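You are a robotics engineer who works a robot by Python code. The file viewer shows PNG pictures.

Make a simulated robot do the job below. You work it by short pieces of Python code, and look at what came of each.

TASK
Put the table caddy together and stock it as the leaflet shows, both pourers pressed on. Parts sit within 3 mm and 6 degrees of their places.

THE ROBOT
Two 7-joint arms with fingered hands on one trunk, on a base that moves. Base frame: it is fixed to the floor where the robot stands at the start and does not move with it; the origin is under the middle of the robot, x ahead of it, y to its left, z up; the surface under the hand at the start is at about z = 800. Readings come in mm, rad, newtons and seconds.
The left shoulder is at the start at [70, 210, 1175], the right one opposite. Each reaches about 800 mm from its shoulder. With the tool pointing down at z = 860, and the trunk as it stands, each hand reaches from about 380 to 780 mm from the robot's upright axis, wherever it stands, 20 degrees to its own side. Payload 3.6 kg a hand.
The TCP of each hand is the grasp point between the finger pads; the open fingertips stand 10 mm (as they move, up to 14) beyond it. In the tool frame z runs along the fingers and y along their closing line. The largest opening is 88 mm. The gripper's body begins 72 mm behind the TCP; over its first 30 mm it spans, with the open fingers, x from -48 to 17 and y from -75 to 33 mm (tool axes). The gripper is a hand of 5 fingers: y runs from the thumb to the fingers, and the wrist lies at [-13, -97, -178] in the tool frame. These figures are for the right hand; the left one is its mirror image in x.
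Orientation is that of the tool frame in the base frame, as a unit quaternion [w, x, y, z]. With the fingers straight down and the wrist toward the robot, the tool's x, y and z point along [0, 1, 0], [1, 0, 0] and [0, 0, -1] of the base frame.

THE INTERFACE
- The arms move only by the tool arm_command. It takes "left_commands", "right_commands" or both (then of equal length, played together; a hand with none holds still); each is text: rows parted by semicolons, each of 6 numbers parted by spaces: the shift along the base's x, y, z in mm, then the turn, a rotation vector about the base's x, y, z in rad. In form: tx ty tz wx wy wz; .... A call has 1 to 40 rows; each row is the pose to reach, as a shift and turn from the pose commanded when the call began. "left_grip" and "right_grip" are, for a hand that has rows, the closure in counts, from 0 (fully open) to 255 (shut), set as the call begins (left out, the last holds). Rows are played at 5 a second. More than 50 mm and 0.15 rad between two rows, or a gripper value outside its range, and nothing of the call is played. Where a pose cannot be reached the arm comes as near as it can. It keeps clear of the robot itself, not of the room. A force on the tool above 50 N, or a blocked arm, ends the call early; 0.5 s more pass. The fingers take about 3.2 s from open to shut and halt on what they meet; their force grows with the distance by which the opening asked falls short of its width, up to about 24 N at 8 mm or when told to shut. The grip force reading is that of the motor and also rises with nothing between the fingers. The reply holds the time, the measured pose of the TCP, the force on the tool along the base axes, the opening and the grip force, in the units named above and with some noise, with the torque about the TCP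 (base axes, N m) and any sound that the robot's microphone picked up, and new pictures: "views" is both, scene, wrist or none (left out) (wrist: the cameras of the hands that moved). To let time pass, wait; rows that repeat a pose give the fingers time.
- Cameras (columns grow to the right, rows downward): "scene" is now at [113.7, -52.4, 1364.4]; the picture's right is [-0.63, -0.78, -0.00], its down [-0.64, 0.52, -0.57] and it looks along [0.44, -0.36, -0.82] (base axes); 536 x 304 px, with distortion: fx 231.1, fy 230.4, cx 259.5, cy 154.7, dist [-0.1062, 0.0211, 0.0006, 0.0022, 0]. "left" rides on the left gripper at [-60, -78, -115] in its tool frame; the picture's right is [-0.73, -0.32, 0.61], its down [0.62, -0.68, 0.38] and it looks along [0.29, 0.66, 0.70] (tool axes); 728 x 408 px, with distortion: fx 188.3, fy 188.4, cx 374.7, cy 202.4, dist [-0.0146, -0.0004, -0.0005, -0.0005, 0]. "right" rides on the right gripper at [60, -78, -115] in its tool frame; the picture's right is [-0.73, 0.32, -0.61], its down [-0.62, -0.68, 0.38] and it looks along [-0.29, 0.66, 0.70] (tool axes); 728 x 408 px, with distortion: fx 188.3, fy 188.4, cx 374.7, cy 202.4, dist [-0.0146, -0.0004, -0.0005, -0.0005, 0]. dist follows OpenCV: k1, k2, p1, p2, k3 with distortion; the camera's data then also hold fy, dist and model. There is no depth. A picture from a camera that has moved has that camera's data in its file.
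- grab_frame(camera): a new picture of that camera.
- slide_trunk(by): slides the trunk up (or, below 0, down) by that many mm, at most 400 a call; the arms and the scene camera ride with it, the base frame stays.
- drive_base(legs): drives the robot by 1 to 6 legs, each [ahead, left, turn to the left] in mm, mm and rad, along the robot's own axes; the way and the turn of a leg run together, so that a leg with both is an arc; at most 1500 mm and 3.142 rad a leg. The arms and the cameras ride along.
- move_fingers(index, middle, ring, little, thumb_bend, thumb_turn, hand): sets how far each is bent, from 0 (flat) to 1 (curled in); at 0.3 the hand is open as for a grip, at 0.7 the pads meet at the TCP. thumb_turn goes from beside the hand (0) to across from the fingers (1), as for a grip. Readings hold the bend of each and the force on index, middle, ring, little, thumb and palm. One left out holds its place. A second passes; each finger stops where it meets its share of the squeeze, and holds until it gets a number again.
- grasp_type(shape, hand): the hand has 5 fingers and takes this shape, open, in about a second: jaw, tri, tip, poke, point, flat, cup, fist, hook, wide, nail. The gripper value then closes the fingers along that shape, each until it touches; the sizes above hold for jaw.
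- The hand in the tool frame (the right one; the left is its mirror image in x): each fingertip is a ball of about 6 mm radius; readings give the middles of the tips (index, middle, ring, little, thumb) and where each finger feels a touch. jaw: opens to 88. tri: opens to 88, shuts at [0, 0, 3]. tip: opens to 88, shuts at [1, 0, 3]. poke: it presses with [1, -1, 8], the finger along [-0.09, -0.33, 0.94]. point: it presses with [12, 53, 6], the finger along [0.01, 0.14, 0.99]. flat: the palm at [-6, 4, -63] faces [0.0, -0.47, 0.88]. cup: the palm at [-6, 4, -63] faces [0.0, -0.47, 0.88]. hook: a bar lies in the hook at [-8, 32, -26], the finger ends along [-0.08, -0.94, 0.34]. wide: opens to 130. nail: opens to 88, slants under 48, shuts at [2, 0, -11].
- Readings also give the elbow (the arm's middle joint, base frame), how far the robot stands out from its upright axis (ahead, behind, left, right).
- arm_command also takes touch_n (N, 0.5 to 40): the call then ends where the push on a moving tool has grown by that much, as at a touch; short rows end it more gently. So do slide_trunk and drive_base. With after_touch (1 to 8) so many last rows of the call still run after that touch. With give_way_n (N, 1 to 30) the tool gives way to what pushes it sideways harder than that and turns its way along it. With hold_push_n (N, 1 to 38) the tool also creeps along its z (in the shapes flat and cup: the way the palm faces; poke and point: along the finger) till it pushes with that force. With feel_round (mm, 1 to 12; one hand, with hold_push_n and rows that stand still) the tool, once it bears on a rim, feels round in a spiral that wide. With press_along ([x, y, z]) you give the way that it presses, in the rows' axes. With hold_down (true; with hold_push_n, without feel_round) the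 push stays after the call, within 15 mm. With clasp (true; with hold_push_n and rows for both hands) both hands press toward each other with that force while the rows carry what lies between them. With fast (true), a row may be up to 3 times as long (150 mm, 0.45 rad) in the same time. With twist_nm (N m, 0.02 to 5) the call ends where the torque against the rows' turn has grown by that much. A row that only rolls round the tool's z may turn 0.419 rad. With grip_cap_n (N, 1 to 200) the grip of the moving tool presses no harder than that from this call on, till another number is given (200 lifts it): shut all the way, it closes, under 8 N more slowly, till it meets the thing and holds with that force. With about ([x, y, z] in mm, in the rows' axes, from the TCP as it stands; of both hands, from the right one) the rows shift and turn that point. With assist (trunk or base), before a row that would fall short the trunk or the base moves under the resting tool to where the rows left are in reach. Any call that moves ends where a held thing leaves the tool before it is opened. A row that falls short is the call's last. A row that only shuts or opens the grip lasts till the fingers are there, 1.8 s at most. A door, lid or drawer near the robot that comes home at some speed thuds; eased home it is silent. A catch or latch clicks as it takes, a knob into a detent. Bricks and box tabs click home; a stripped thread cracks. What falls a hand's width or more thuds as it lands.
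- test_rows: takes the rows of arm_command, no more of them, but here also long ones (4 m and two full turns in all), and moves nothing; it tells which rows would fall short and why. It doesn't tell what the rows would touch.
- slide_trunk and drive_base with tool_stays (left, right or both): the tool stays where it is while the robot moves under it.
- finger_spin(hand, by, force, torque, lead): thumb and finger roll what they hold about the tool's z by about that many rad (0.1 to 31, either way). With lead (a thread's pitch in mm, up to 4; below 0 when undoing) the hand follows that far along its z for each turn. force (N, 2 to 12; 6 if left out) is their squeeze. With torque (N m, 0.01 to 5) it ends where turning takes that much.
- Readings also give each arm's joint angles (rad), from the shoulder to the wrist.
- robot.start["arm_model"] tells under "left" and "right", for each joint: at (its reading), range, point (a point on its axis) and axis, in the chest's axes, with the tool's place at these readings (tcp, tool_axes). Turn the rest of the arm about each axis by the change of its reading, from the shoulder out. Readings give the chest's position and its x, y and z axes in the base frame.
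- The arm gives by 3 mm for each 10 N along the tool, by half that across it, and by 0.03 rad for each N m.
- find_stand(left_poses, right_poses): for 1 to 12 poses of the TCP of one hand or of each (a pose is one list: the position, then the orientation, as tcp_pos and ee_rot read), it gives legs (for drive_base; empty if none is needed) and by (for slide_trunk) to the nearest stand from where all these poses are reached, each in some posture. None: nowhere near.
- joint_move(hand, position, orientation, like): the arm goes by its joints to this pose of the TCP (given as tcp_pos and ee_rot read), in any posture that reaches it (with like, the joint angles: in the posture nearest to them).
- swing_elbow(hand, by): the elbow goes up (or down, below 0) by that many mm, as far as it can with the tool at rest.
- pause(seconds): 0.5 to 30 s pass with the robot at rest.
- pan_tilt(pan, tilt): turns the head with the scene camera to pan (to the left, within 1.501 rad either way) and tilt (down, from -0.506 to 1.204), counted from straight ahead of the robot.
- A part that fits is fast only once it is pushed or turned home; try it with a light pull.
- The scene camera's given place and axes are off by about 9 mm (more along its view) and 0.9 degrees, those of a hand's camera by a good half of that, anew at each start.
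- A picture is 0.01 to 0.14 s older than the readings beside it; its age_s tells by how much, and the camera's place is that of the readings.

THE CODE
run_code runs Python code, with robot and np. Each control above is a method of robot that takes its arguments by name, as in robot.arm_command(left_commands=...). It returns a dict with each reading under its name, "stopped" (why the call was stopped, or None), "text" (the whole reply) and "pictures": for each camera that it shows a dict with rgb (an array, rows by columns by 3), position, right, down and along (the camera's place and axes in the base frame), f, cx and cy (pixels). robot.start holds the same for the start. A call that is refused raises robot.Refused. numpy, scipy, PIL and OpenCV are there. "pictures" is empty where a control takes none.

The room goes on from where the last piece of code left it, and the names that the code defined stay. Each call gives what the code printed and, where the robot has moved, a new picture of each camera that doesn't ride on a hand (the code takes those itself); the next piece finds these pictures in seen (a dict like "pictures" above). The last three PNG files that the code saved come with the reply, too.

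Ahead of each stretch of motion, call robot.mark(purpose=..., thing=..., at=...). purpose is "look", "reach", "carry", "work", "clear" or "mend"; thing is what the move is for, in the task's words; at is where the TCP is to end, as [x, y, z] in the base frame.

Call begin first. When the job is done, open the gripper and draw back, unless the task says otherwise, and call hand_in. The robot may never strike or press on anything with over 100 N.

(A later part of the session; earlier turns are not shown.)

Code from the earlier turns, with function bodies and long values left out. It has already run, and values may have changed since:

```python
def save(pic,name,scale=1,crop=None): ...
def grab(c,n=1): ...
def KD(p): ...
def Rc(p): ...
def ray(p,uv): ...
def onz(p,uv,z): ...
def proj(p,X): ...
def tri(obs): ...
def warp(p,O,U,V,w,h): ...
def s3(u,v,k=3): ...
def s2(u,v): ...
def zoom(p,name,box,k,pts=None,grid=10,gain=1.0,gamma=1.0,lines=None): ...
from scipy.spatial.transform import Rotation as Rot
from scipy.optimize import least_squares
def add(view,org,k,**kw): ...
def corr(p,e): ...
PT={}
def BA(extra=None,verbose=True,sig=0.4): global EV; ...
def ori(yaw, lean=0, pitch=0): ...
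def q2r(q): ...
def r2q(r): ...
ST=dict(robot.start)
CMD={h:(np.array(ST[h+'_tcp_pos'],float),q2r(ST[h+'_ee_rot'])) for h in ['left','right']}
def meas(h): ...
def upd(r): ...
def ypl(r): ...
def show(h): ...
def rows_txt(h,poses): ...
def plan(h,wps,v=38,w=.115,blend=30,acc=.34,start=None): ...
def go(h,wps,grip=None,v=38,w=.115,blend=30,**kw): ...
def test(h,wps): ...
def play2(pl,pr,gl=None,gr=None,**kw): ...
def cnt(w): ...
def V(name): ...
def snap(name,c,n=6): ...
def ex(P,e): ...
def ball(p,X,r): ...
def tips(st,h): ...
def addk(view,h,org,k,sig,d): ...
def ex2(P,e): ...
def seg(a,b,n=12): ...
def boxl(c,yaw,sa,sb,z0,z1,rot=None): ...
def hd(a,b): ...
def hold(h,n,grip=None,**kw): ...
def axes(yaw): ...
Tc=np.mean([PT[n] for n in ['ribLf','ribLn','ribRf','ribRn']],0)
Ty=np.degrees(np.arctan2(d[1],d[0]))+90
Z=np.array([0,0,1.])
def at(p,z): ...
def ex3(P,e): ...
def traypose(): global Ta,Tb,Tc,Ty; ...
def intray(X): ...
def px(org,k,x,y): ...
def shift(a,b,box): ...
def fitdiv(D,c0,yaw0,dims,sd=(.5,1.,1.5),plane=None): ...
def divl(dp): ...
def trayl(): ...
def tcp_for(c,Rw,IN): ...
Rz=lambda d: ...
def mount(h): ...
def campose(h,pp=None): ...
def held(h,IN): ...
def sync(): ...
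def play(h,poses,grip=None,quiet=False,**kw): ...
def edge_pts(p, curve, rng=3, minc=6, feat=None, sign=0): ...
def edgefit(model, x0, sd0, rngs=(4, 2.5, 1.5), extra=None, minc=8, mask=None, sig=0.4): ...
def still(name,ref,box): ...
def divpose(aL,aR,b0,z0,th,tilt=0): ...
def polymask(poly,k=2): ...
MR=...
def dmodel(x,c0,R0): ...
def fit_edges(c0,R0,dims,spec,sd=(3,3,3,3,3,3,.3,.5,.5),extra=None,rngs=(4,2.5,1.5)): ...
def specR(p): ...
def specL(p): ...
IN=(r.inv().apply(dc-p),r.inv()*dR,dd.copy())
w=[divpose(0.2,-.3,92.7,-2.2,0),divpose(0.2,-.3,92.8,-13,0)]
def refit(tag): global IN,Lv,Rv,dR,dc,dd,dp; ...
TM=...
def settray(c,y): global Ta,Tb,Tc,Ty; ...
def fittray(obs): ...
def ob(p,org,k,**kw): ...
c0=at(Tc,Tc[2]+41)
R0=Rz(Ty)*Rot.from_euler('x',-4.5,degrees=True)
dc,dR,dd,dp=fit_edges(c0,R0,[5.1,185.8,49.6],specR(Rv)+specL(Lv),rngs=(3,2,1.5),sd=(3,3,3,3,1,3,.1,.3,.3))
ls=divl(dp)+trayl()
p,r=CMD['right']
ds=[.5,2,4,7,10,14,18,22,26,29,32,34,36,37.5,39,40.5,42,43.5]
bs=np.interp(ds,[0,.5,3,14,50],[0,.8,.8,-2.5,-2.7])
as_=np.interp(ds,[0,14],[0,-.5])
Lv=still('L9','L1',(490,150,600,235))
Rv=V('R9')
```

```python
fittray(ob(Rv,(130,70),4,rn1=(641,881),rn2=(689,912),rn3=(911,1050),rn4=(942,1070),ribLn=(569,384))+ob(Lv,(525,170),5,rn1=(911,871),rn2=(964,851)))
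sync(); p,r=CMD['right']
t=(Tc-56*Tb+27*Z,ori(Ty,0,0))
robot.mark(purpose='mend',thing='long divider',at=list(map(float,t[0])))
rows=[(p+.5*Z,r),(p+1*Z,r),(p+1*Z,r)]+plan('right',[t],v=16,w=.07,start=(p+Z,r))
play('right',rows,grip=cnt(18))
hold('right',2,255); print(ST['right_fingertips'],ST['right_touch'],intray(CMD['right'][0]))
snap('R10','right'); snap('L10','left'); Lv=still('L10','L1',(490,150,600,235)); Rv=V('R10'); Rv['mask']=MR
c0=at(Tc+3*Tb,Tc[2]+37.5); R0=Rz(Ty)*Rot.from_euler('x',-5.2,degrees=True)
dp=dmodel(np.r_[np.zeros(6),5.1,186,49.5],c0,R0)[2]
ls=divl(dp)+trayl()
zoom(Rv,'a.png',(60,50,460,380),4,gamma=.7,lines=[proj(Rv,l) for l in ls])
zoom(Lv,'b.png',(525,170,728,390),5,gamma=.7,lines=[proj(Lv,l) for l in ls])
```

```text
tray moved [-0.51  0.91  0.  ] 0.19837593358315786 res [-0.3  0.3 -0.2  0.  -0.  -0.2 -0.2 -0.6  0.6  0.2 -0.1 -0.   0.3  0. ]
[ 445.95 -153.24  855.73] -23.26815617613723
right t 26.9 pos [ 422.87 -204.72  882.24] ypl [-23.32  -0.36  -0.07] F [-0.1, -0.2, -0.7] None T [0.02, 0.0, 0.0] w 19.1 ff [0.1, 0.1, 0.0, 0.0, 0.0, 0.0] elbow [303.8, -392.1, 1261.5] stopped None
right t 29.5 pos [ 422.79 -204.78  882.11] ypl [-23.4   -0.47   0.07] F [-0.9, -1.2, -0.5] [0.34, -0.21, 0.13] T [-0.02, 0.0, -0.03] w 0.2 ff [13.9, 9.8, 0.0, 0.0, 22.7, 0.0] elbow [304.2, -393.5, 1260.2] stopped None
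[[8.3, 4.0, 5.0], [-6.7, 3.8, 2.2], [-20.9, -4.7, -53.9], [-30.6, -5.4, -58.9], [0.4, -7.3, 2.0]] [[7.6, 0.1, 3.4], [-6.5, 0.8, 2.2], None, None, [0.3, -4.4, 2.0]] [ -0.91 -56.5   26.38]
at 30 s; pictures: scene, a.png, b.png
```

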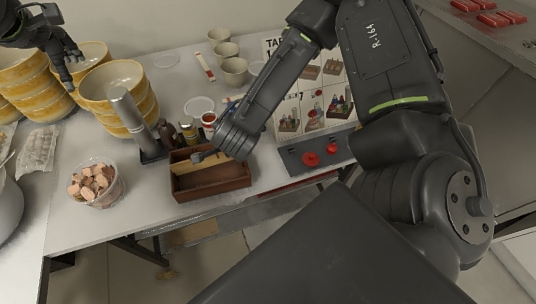

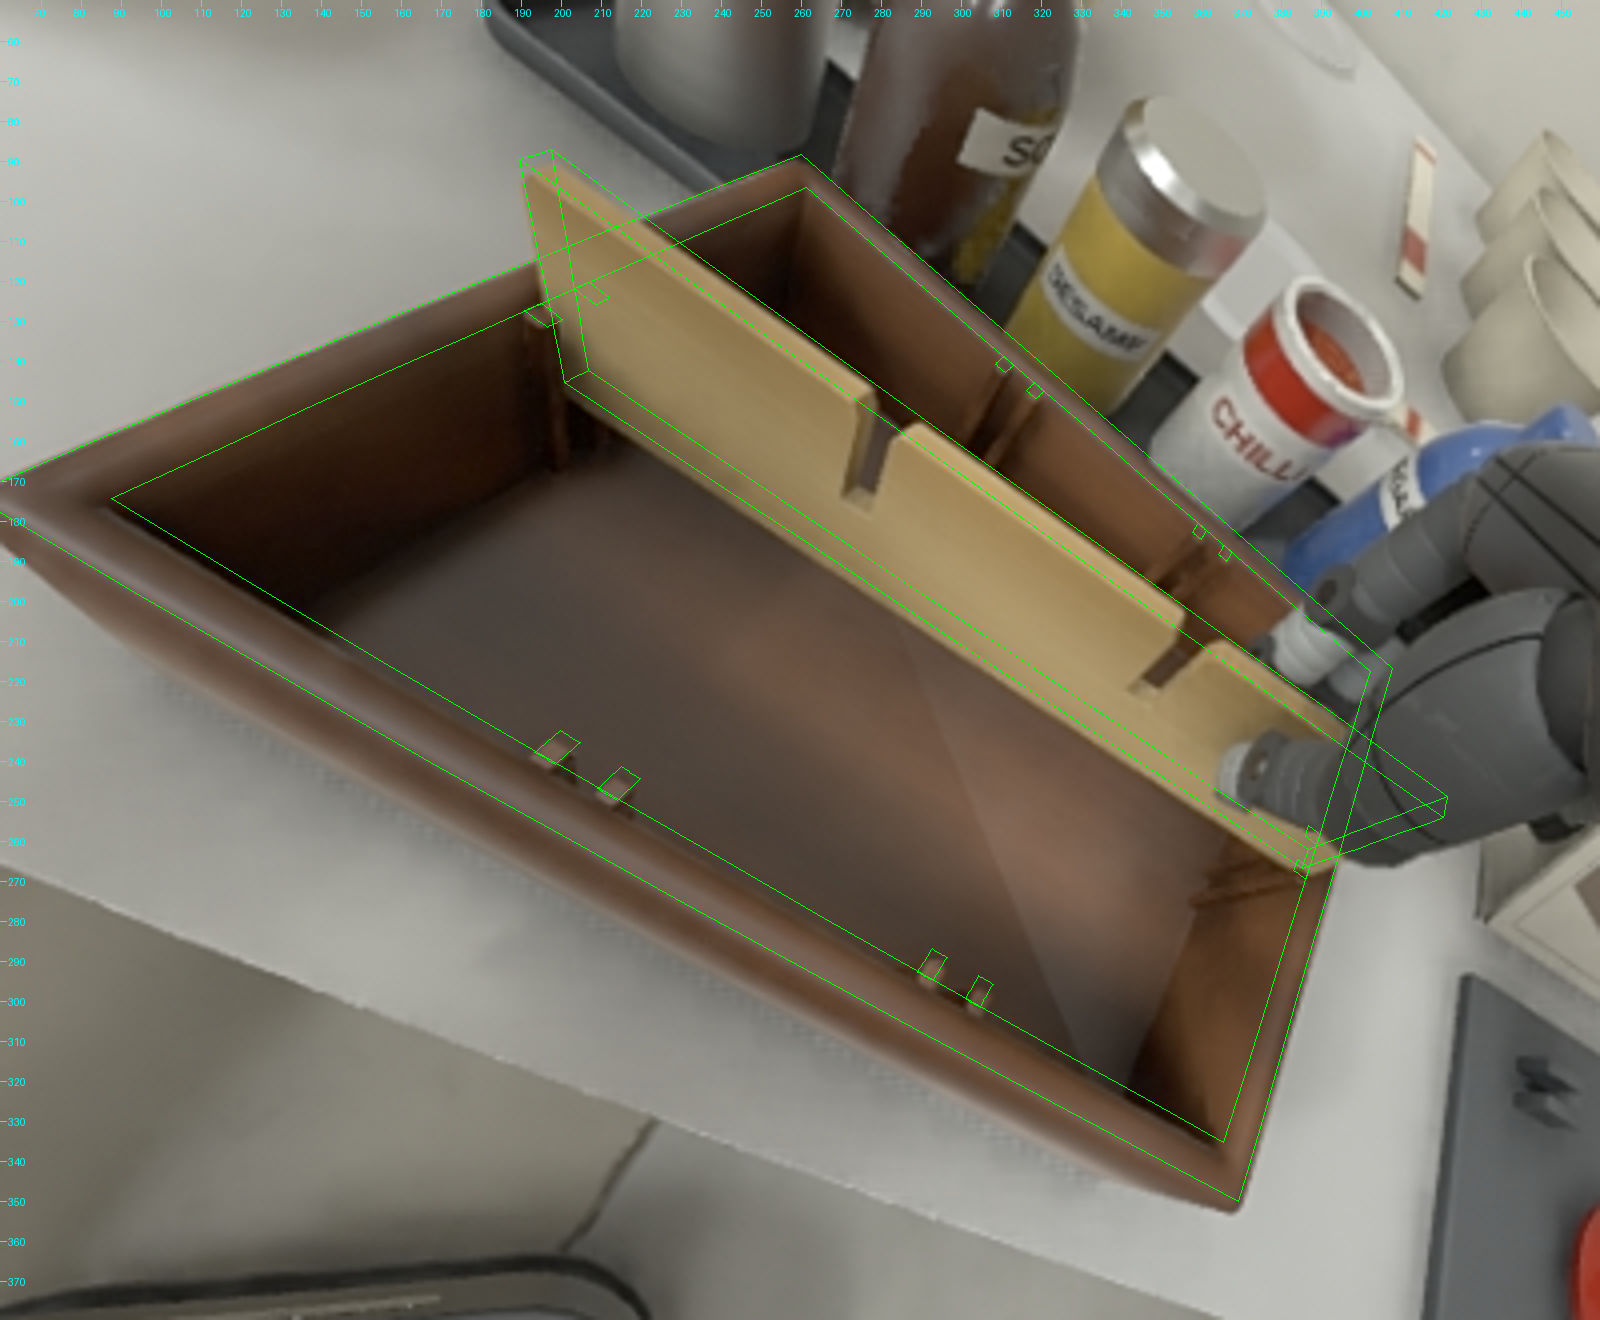

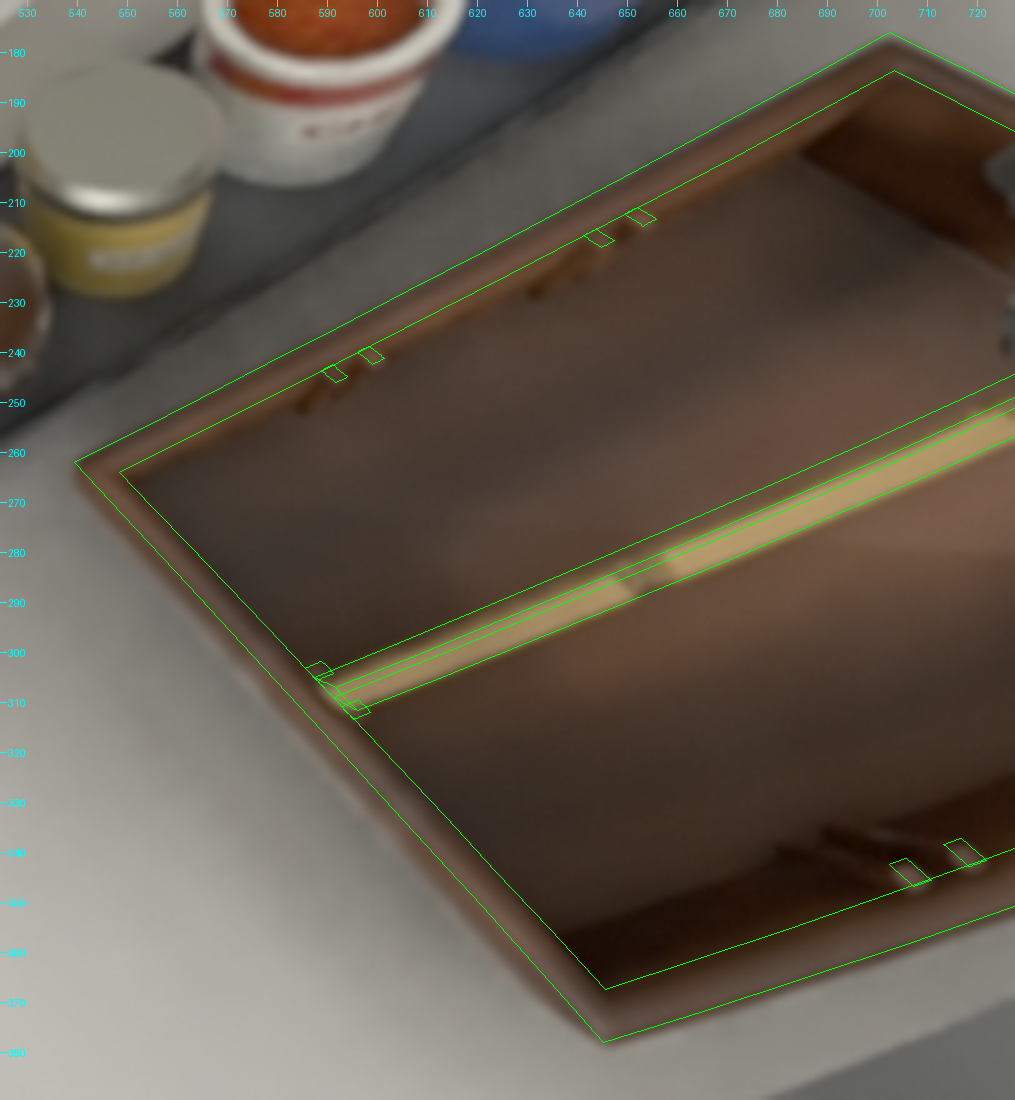

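```python
sync(); p,r=CMD['right']; piv=Tc+93.7*Tb
def about(p,r,piv,rv): Q=Rot.from_rotvec(rv); return piv+Q.apply(p-piv),Q*r
rows=[about(p,r,piv,np.radians(a)*Ta) for a in np.linspace(0,5.6,8)[1:]]
robot.mark(purpose='work',thing='long divider',at=list(map(float,at(rows[-1][0],842))))
play('right',rows,touch_n=25); print(intray(CMD['right'][0]))
snap('R11','right'); snap('L11','left'); Lv=still('L11','L1',(490,150,600,235)); Rv=V('R11'); Rv['mask']=MR
dp=dmodel(np.r_[np.zeros(6),5.1,186,49.5],at(Tc,Tc[2]+28),Rz(Ty))[2]
ls=divl(dp)+trayl()
zoom(Rv,'a.png',(60,50,460,380),4,gamma=.7,lines=[proj(Rv,l) for l in ls])
```

```text
right t 31.4 pos [ 423.26 -207.72  867.42] ypl [-23.4   -5.77  -0.13] F [1.0, -0.6, -0.2] None T [-0.02, -0.05, -0.03] w 0.2 ff [13.8, 10.4, 0.0, 0.1, 23.0, 0.0] elbow [273.7, -438.5, 1203.9] stopped None
[  0.68 -59.02  11.69]
at 31 s; pictures: scene, a.png
```

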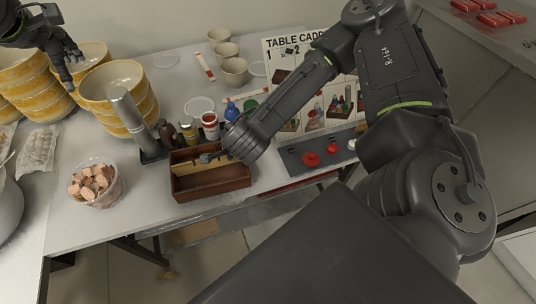

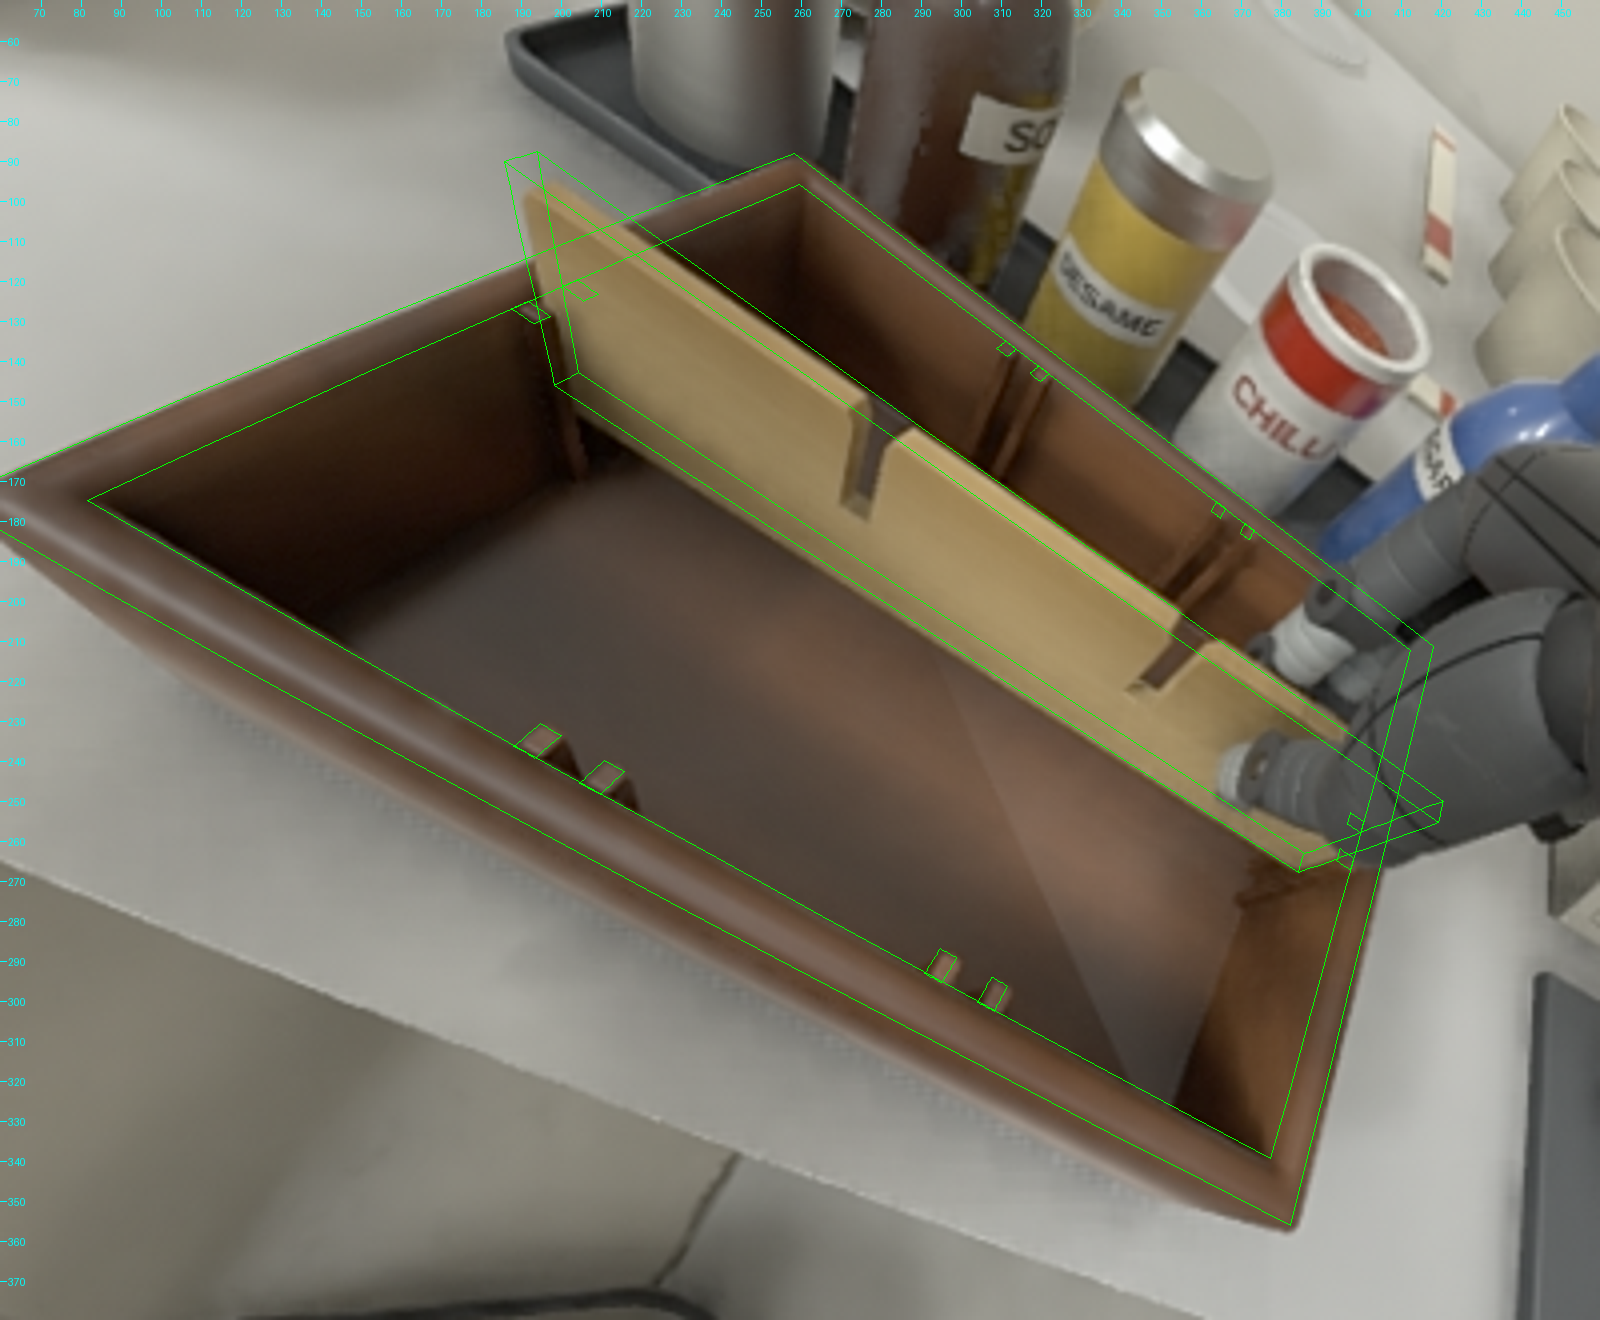

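```python
sync(); p,r=CMD['right']
ds=[3,8,13,18,21.5,24,26,27.5,29,30.5,32,33.5]
play('right',[(p-d*Z,r) for d in ds],touch_n=5); print(intray(CMD['right'][0]))
snap('R12','right'); snap('L12','left'); Lv=still('L12','L1',(490,150,600,235)); Rv=V('R12'); Rv['mask']=MR
dp=dmodel(np.r_[np.zeros(6),5.1,186,49.5],at(Tc,Tc[2]),Rz(Ty))[2]
ls=divl(dp)+trayl()
zoom(Rv,'a.png',(80,30,480,370),4,gamma=.7,lines=[proj(Rv,l) for l in ls])
zoom(Rv,'b.png',(80,30,480,370),4,gamma=.7)
```

```text
right t 34.3 pos [ 424.6  -207.27  840.36] ypl [-23.26  -5.85  -0.19] F [-0.4, -0.2, 1.1] None T [-0.02, -0.03, -0.08] w 0.2 ff [13.2, 9.7, 0.0, 0.0, 22.5, 0.1] elbow [280.9, -440.5, 1173.7] stopped stopped in row 12 (right hand): the force on the tool changed by as much as was asked; the commanded pose now lies on the row's line, as far along as the tool got
   >> stopped in row 12 (right hand): the force on the tool changed by as much as was asked; the commanded pose now lies on the row's line, as far along as the tool got
[  1.73 -58.07 -15.37]
at 34 s; pictures: scene, a.png, b.png
```

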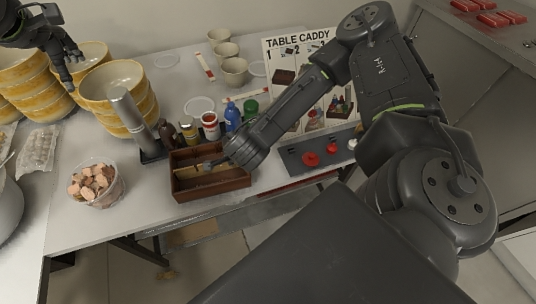

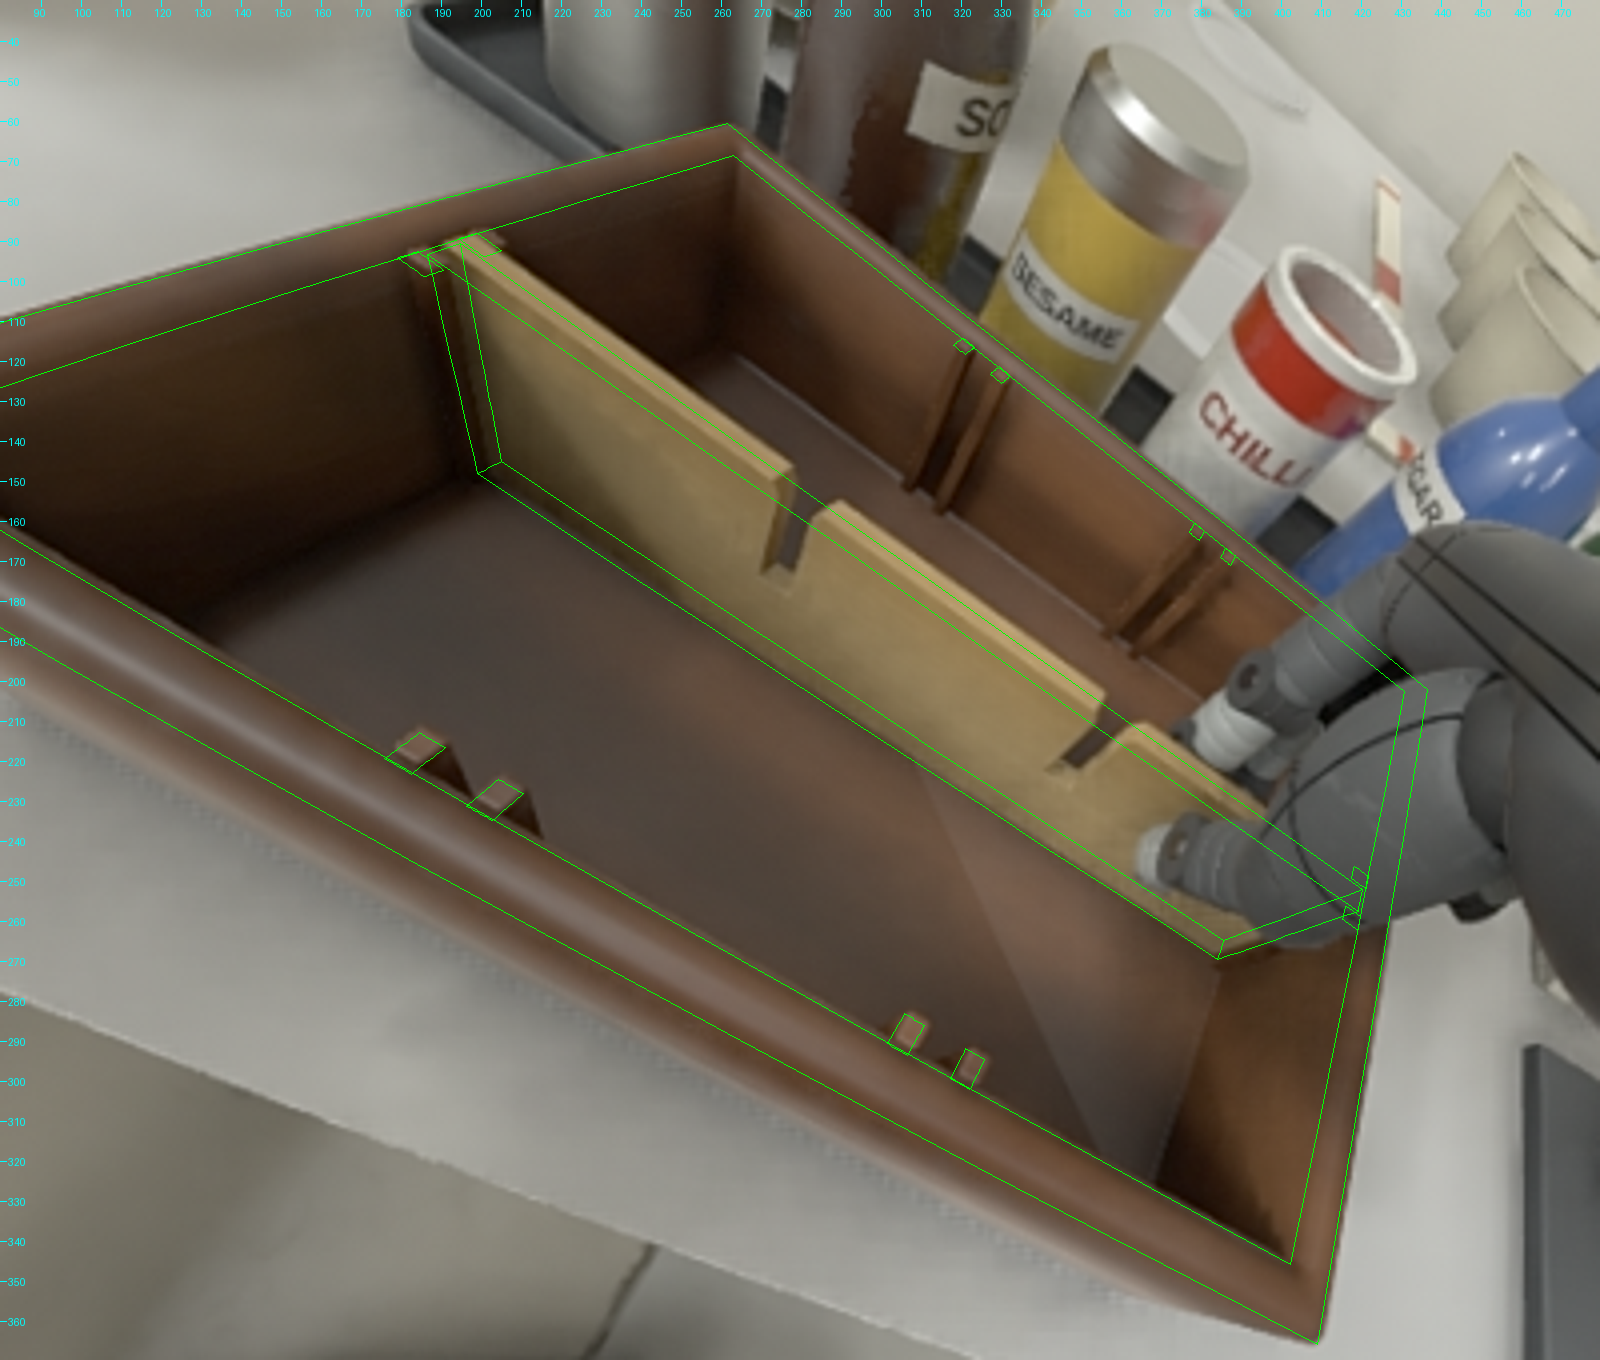

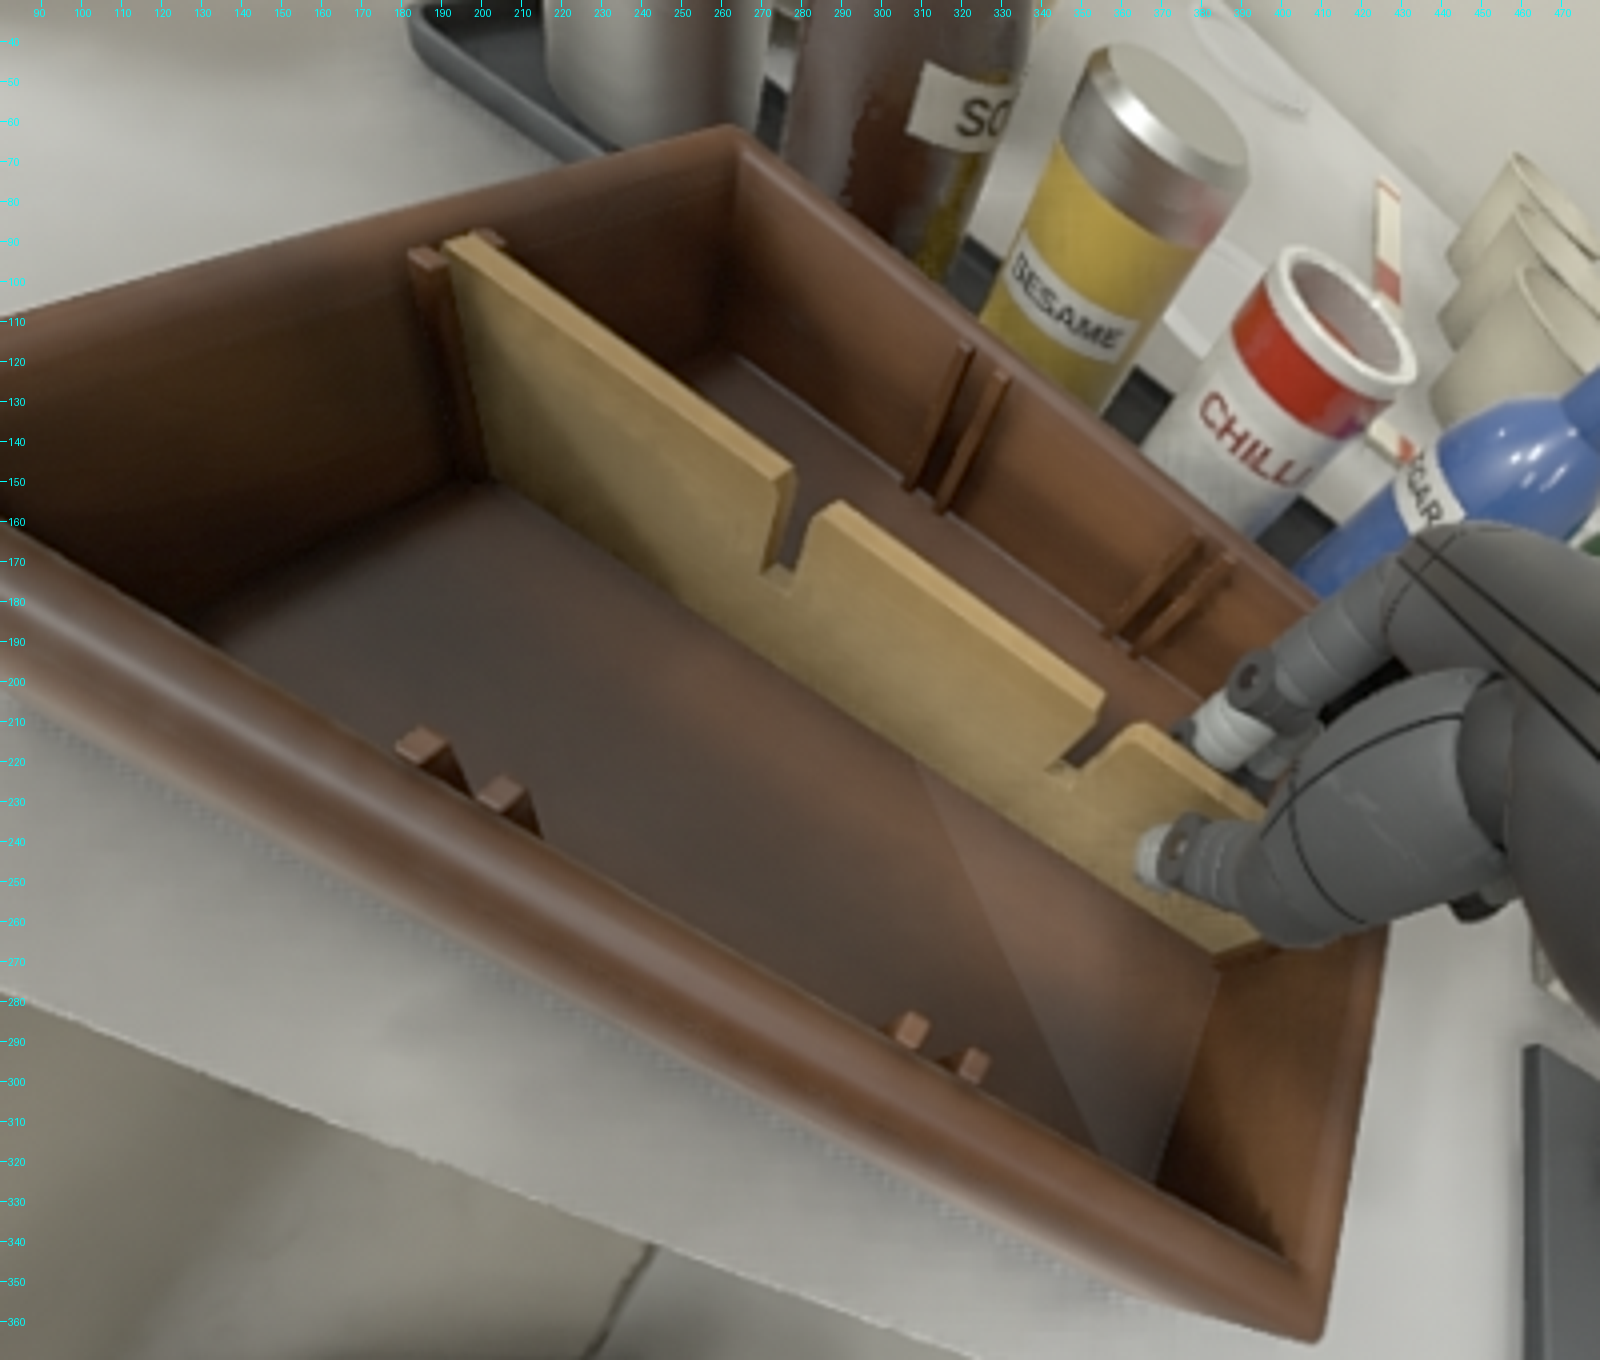

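```python
Bc=(PT['Bl']+PT['Br'])/2; Ac=(PT['Al']+PT['Ar'])/2; print(Ac,Bc,hd('Al','Ar'),hd('Bl','Br'))
Ma,Mb=axes(-21.2)
g=at(Bc+2*Ma+1*Mb,841); og=ori(-22.2)
sync(); p,r=CMD['right']
rows=[(p,r),(p+1*Z,r)]+plan('right',[(at(p,900),ori(Ty,-3)),(at(g,905),og),(g,og)],start=(p+Z,r),blend=30)
print(len(rows),test('right',rows))
robot.mark(purpose='reach',thing='short divider',at=list(map(float,g)))
play('right',rows,grip=cnt(28))
snap('R13','right'); Rv=V('R13'); Rv['mask']=MR
ls=boxl(Bc,-21.2,5,122,807,856)+boxl(Ac,-21.2,5,122,807,856)
zoom(Rv,'a.png',(130,70,530,400),4,gamma=.7,lines=[proj(Rv,l) for l in ls])
save(Rv,'r.png',2)
```

```text
[ 258.23 -640.58  855.39] [ 211.73 -623.65  855.23] (np.float64(-21.140184357463482), np.float64(121.27642790733876)) (np.float64(-21.158422966772477), np.float64(122.33769789511453))
20 right hand would fall short: row 8 (row 8: joint 4 at its end (1 is at the shoulder); short by 12.0 mm and 0.0 rad; another posture of the arm reaches the last pose; with assist the robot looks for a place from which the rows are in reach)
right fingertips at the last pose, as now bent (base frame): [[220.0, -617.0, 835.0], [215.0, -630.0, 836.0], [201.0, -640.0, 894.0], [197.0, -649.0, 898.0], [206.0, -619.0, 837.0]]
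right t 37.6 pos [ 372.99 -312.62  900.25] ypl [-23.07  -2.62  -0.15] F [0.0, 0.5, -0.3] None T [0.02, 0.0, -0.01] w 27.9 ff [0.0, 0.1, 0.0, 0.1, 0.0, 0.0] elbow [104.0, -513.6, 1165.7] stopped None
   >> right hand out of reach, approached as far as the arm can: row 8 (row 8: joint 4 at its end (1 is at the shoulder); short by 12.0 mm and 0.0 rad)
at 38 s; pictures: scene, a.png, r.png
```

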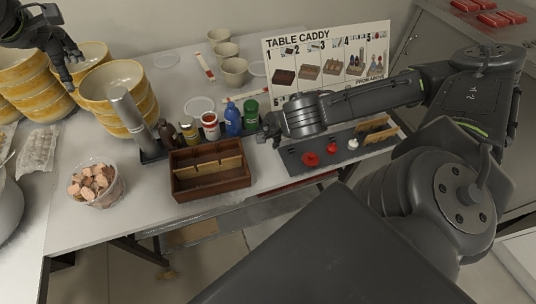

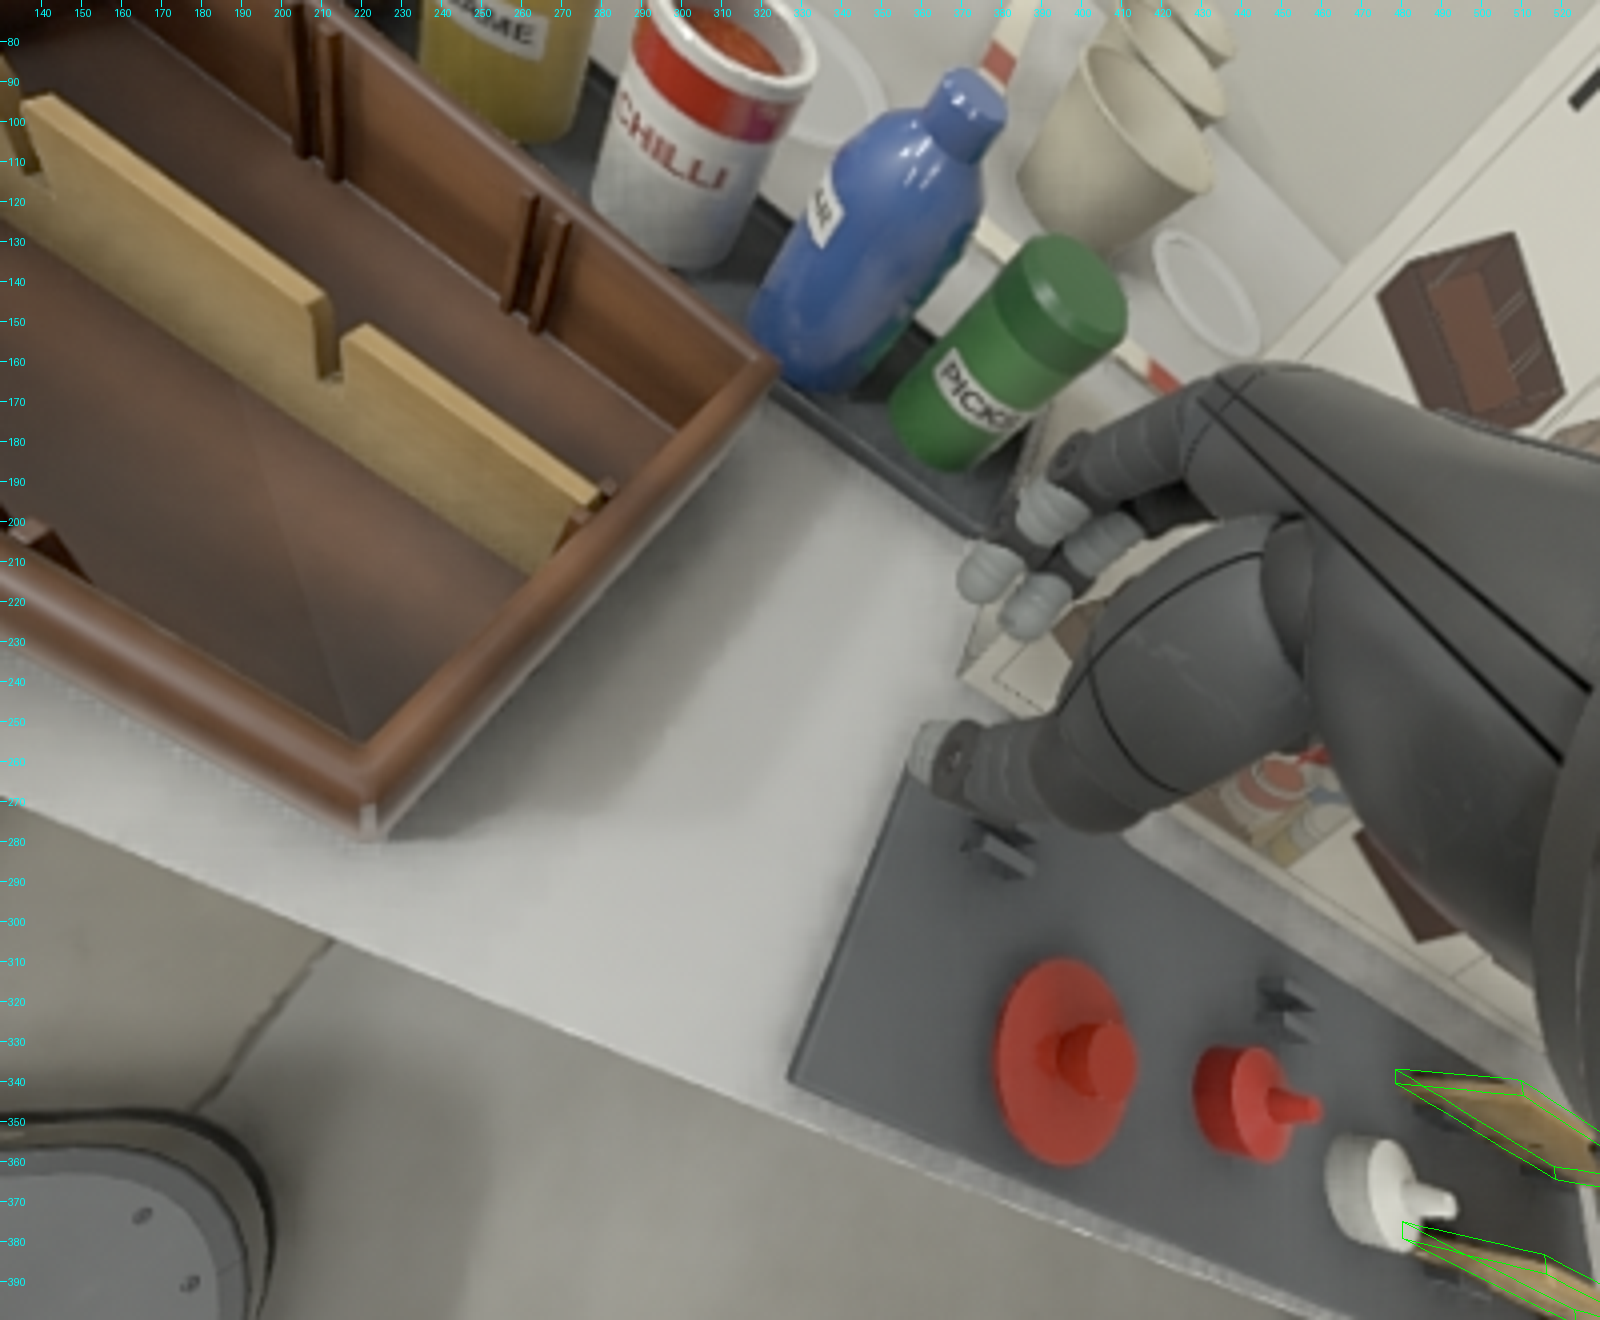

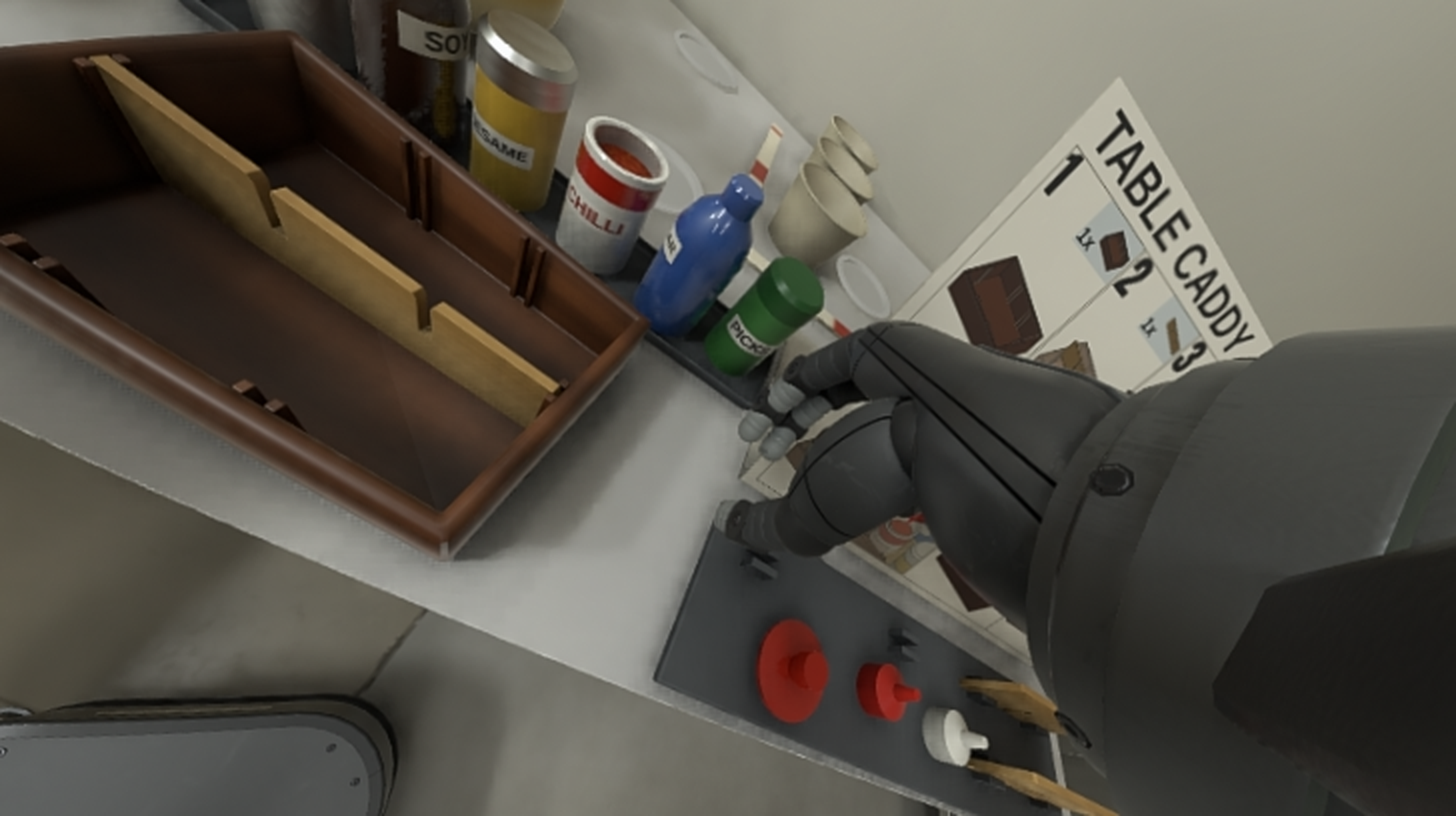

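```python
def run(h,rows,grip=None,**kw):
    t=test(h,rows)
    if not t.startswith('every row'): raise RuntimeError(t)
    return play(h,rows,grip,**kw)
def wd(h,pose,dz=0):
    s=1 if h=='left' else -1
    return np.linalg.norm(pose[0]+pose[1].apply([13*s,-97,-178])-(np.array(ST['chest position'])+[68,210*s,dz]))
sync(); print(wd('right',CMD['right']),ST['right_joint angles'])
g=at(Ac+2*Ma+1*Mb,841); og=ori(-22.2)
rows=plan('right',[([342,-425,888],ori(-20)),(at(g,888),og),(g,og)],blend=18)
print([round(wd('right',q)) for q in rows]); print([np.round([(q[0]-Ac)@Ma,(q[0]-Ac)@Mb,q[0][2]]).tolist() for q in rows])
run('right',rows,grip=cnt(28))
snap('R14','right'); Rv=V('R14'); Rv['mask']=MR
ls=boxl(Bc,-21.2,5,122,807,856)+boxl(Ac,-21.2,5,122,807,856)
zoom(Rv,'a.png',(130,70,530,400),4,gamma=.7,lines=[proj(Rv,l) for l in ls])
save(Rv,'r.png',2)
```

```text
240.52770587992396 [1.822, 1.536, -2.281, 2.513, 0.518, -1.234, 1.653]
[243, 248, 261, 276, 293, 311, 332, 356, 380, 407, 432, 439, 444]
[[-10.0, 335.0, 899.0], [-8.0, 312.0, 896.0], [-4.0, 277.0, 893.0], [-1.0, 242.0, 889.0], [0.0, 206.0, 888.0], [1.0, 171.0, 888.0], [1.0, 136.0, 888.0], [1.0, 100.0, 888.0], [1.0, 65.0, 888.0], [2.0, 30.0, 888.0], [2.0, 1.0, 877.0], [2.0, 1.0, 853.0], [2.0, 1.0, 841.0]]
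right t 40.8 pos [ 260.01 -638.93  840.48] ypl [-21.96   0.3    0.26] F [1.4, -0.7, 0.2] None T [-0.01, -0.03, 0.0] w 27.9 ff [0.0, 0.0, 0.0, 0.0, 0.0, 0.0] elbow [-53.1, -491.0, 1178.4] stopped None
at 41 s; pictures: scene, a.png, r.png
```

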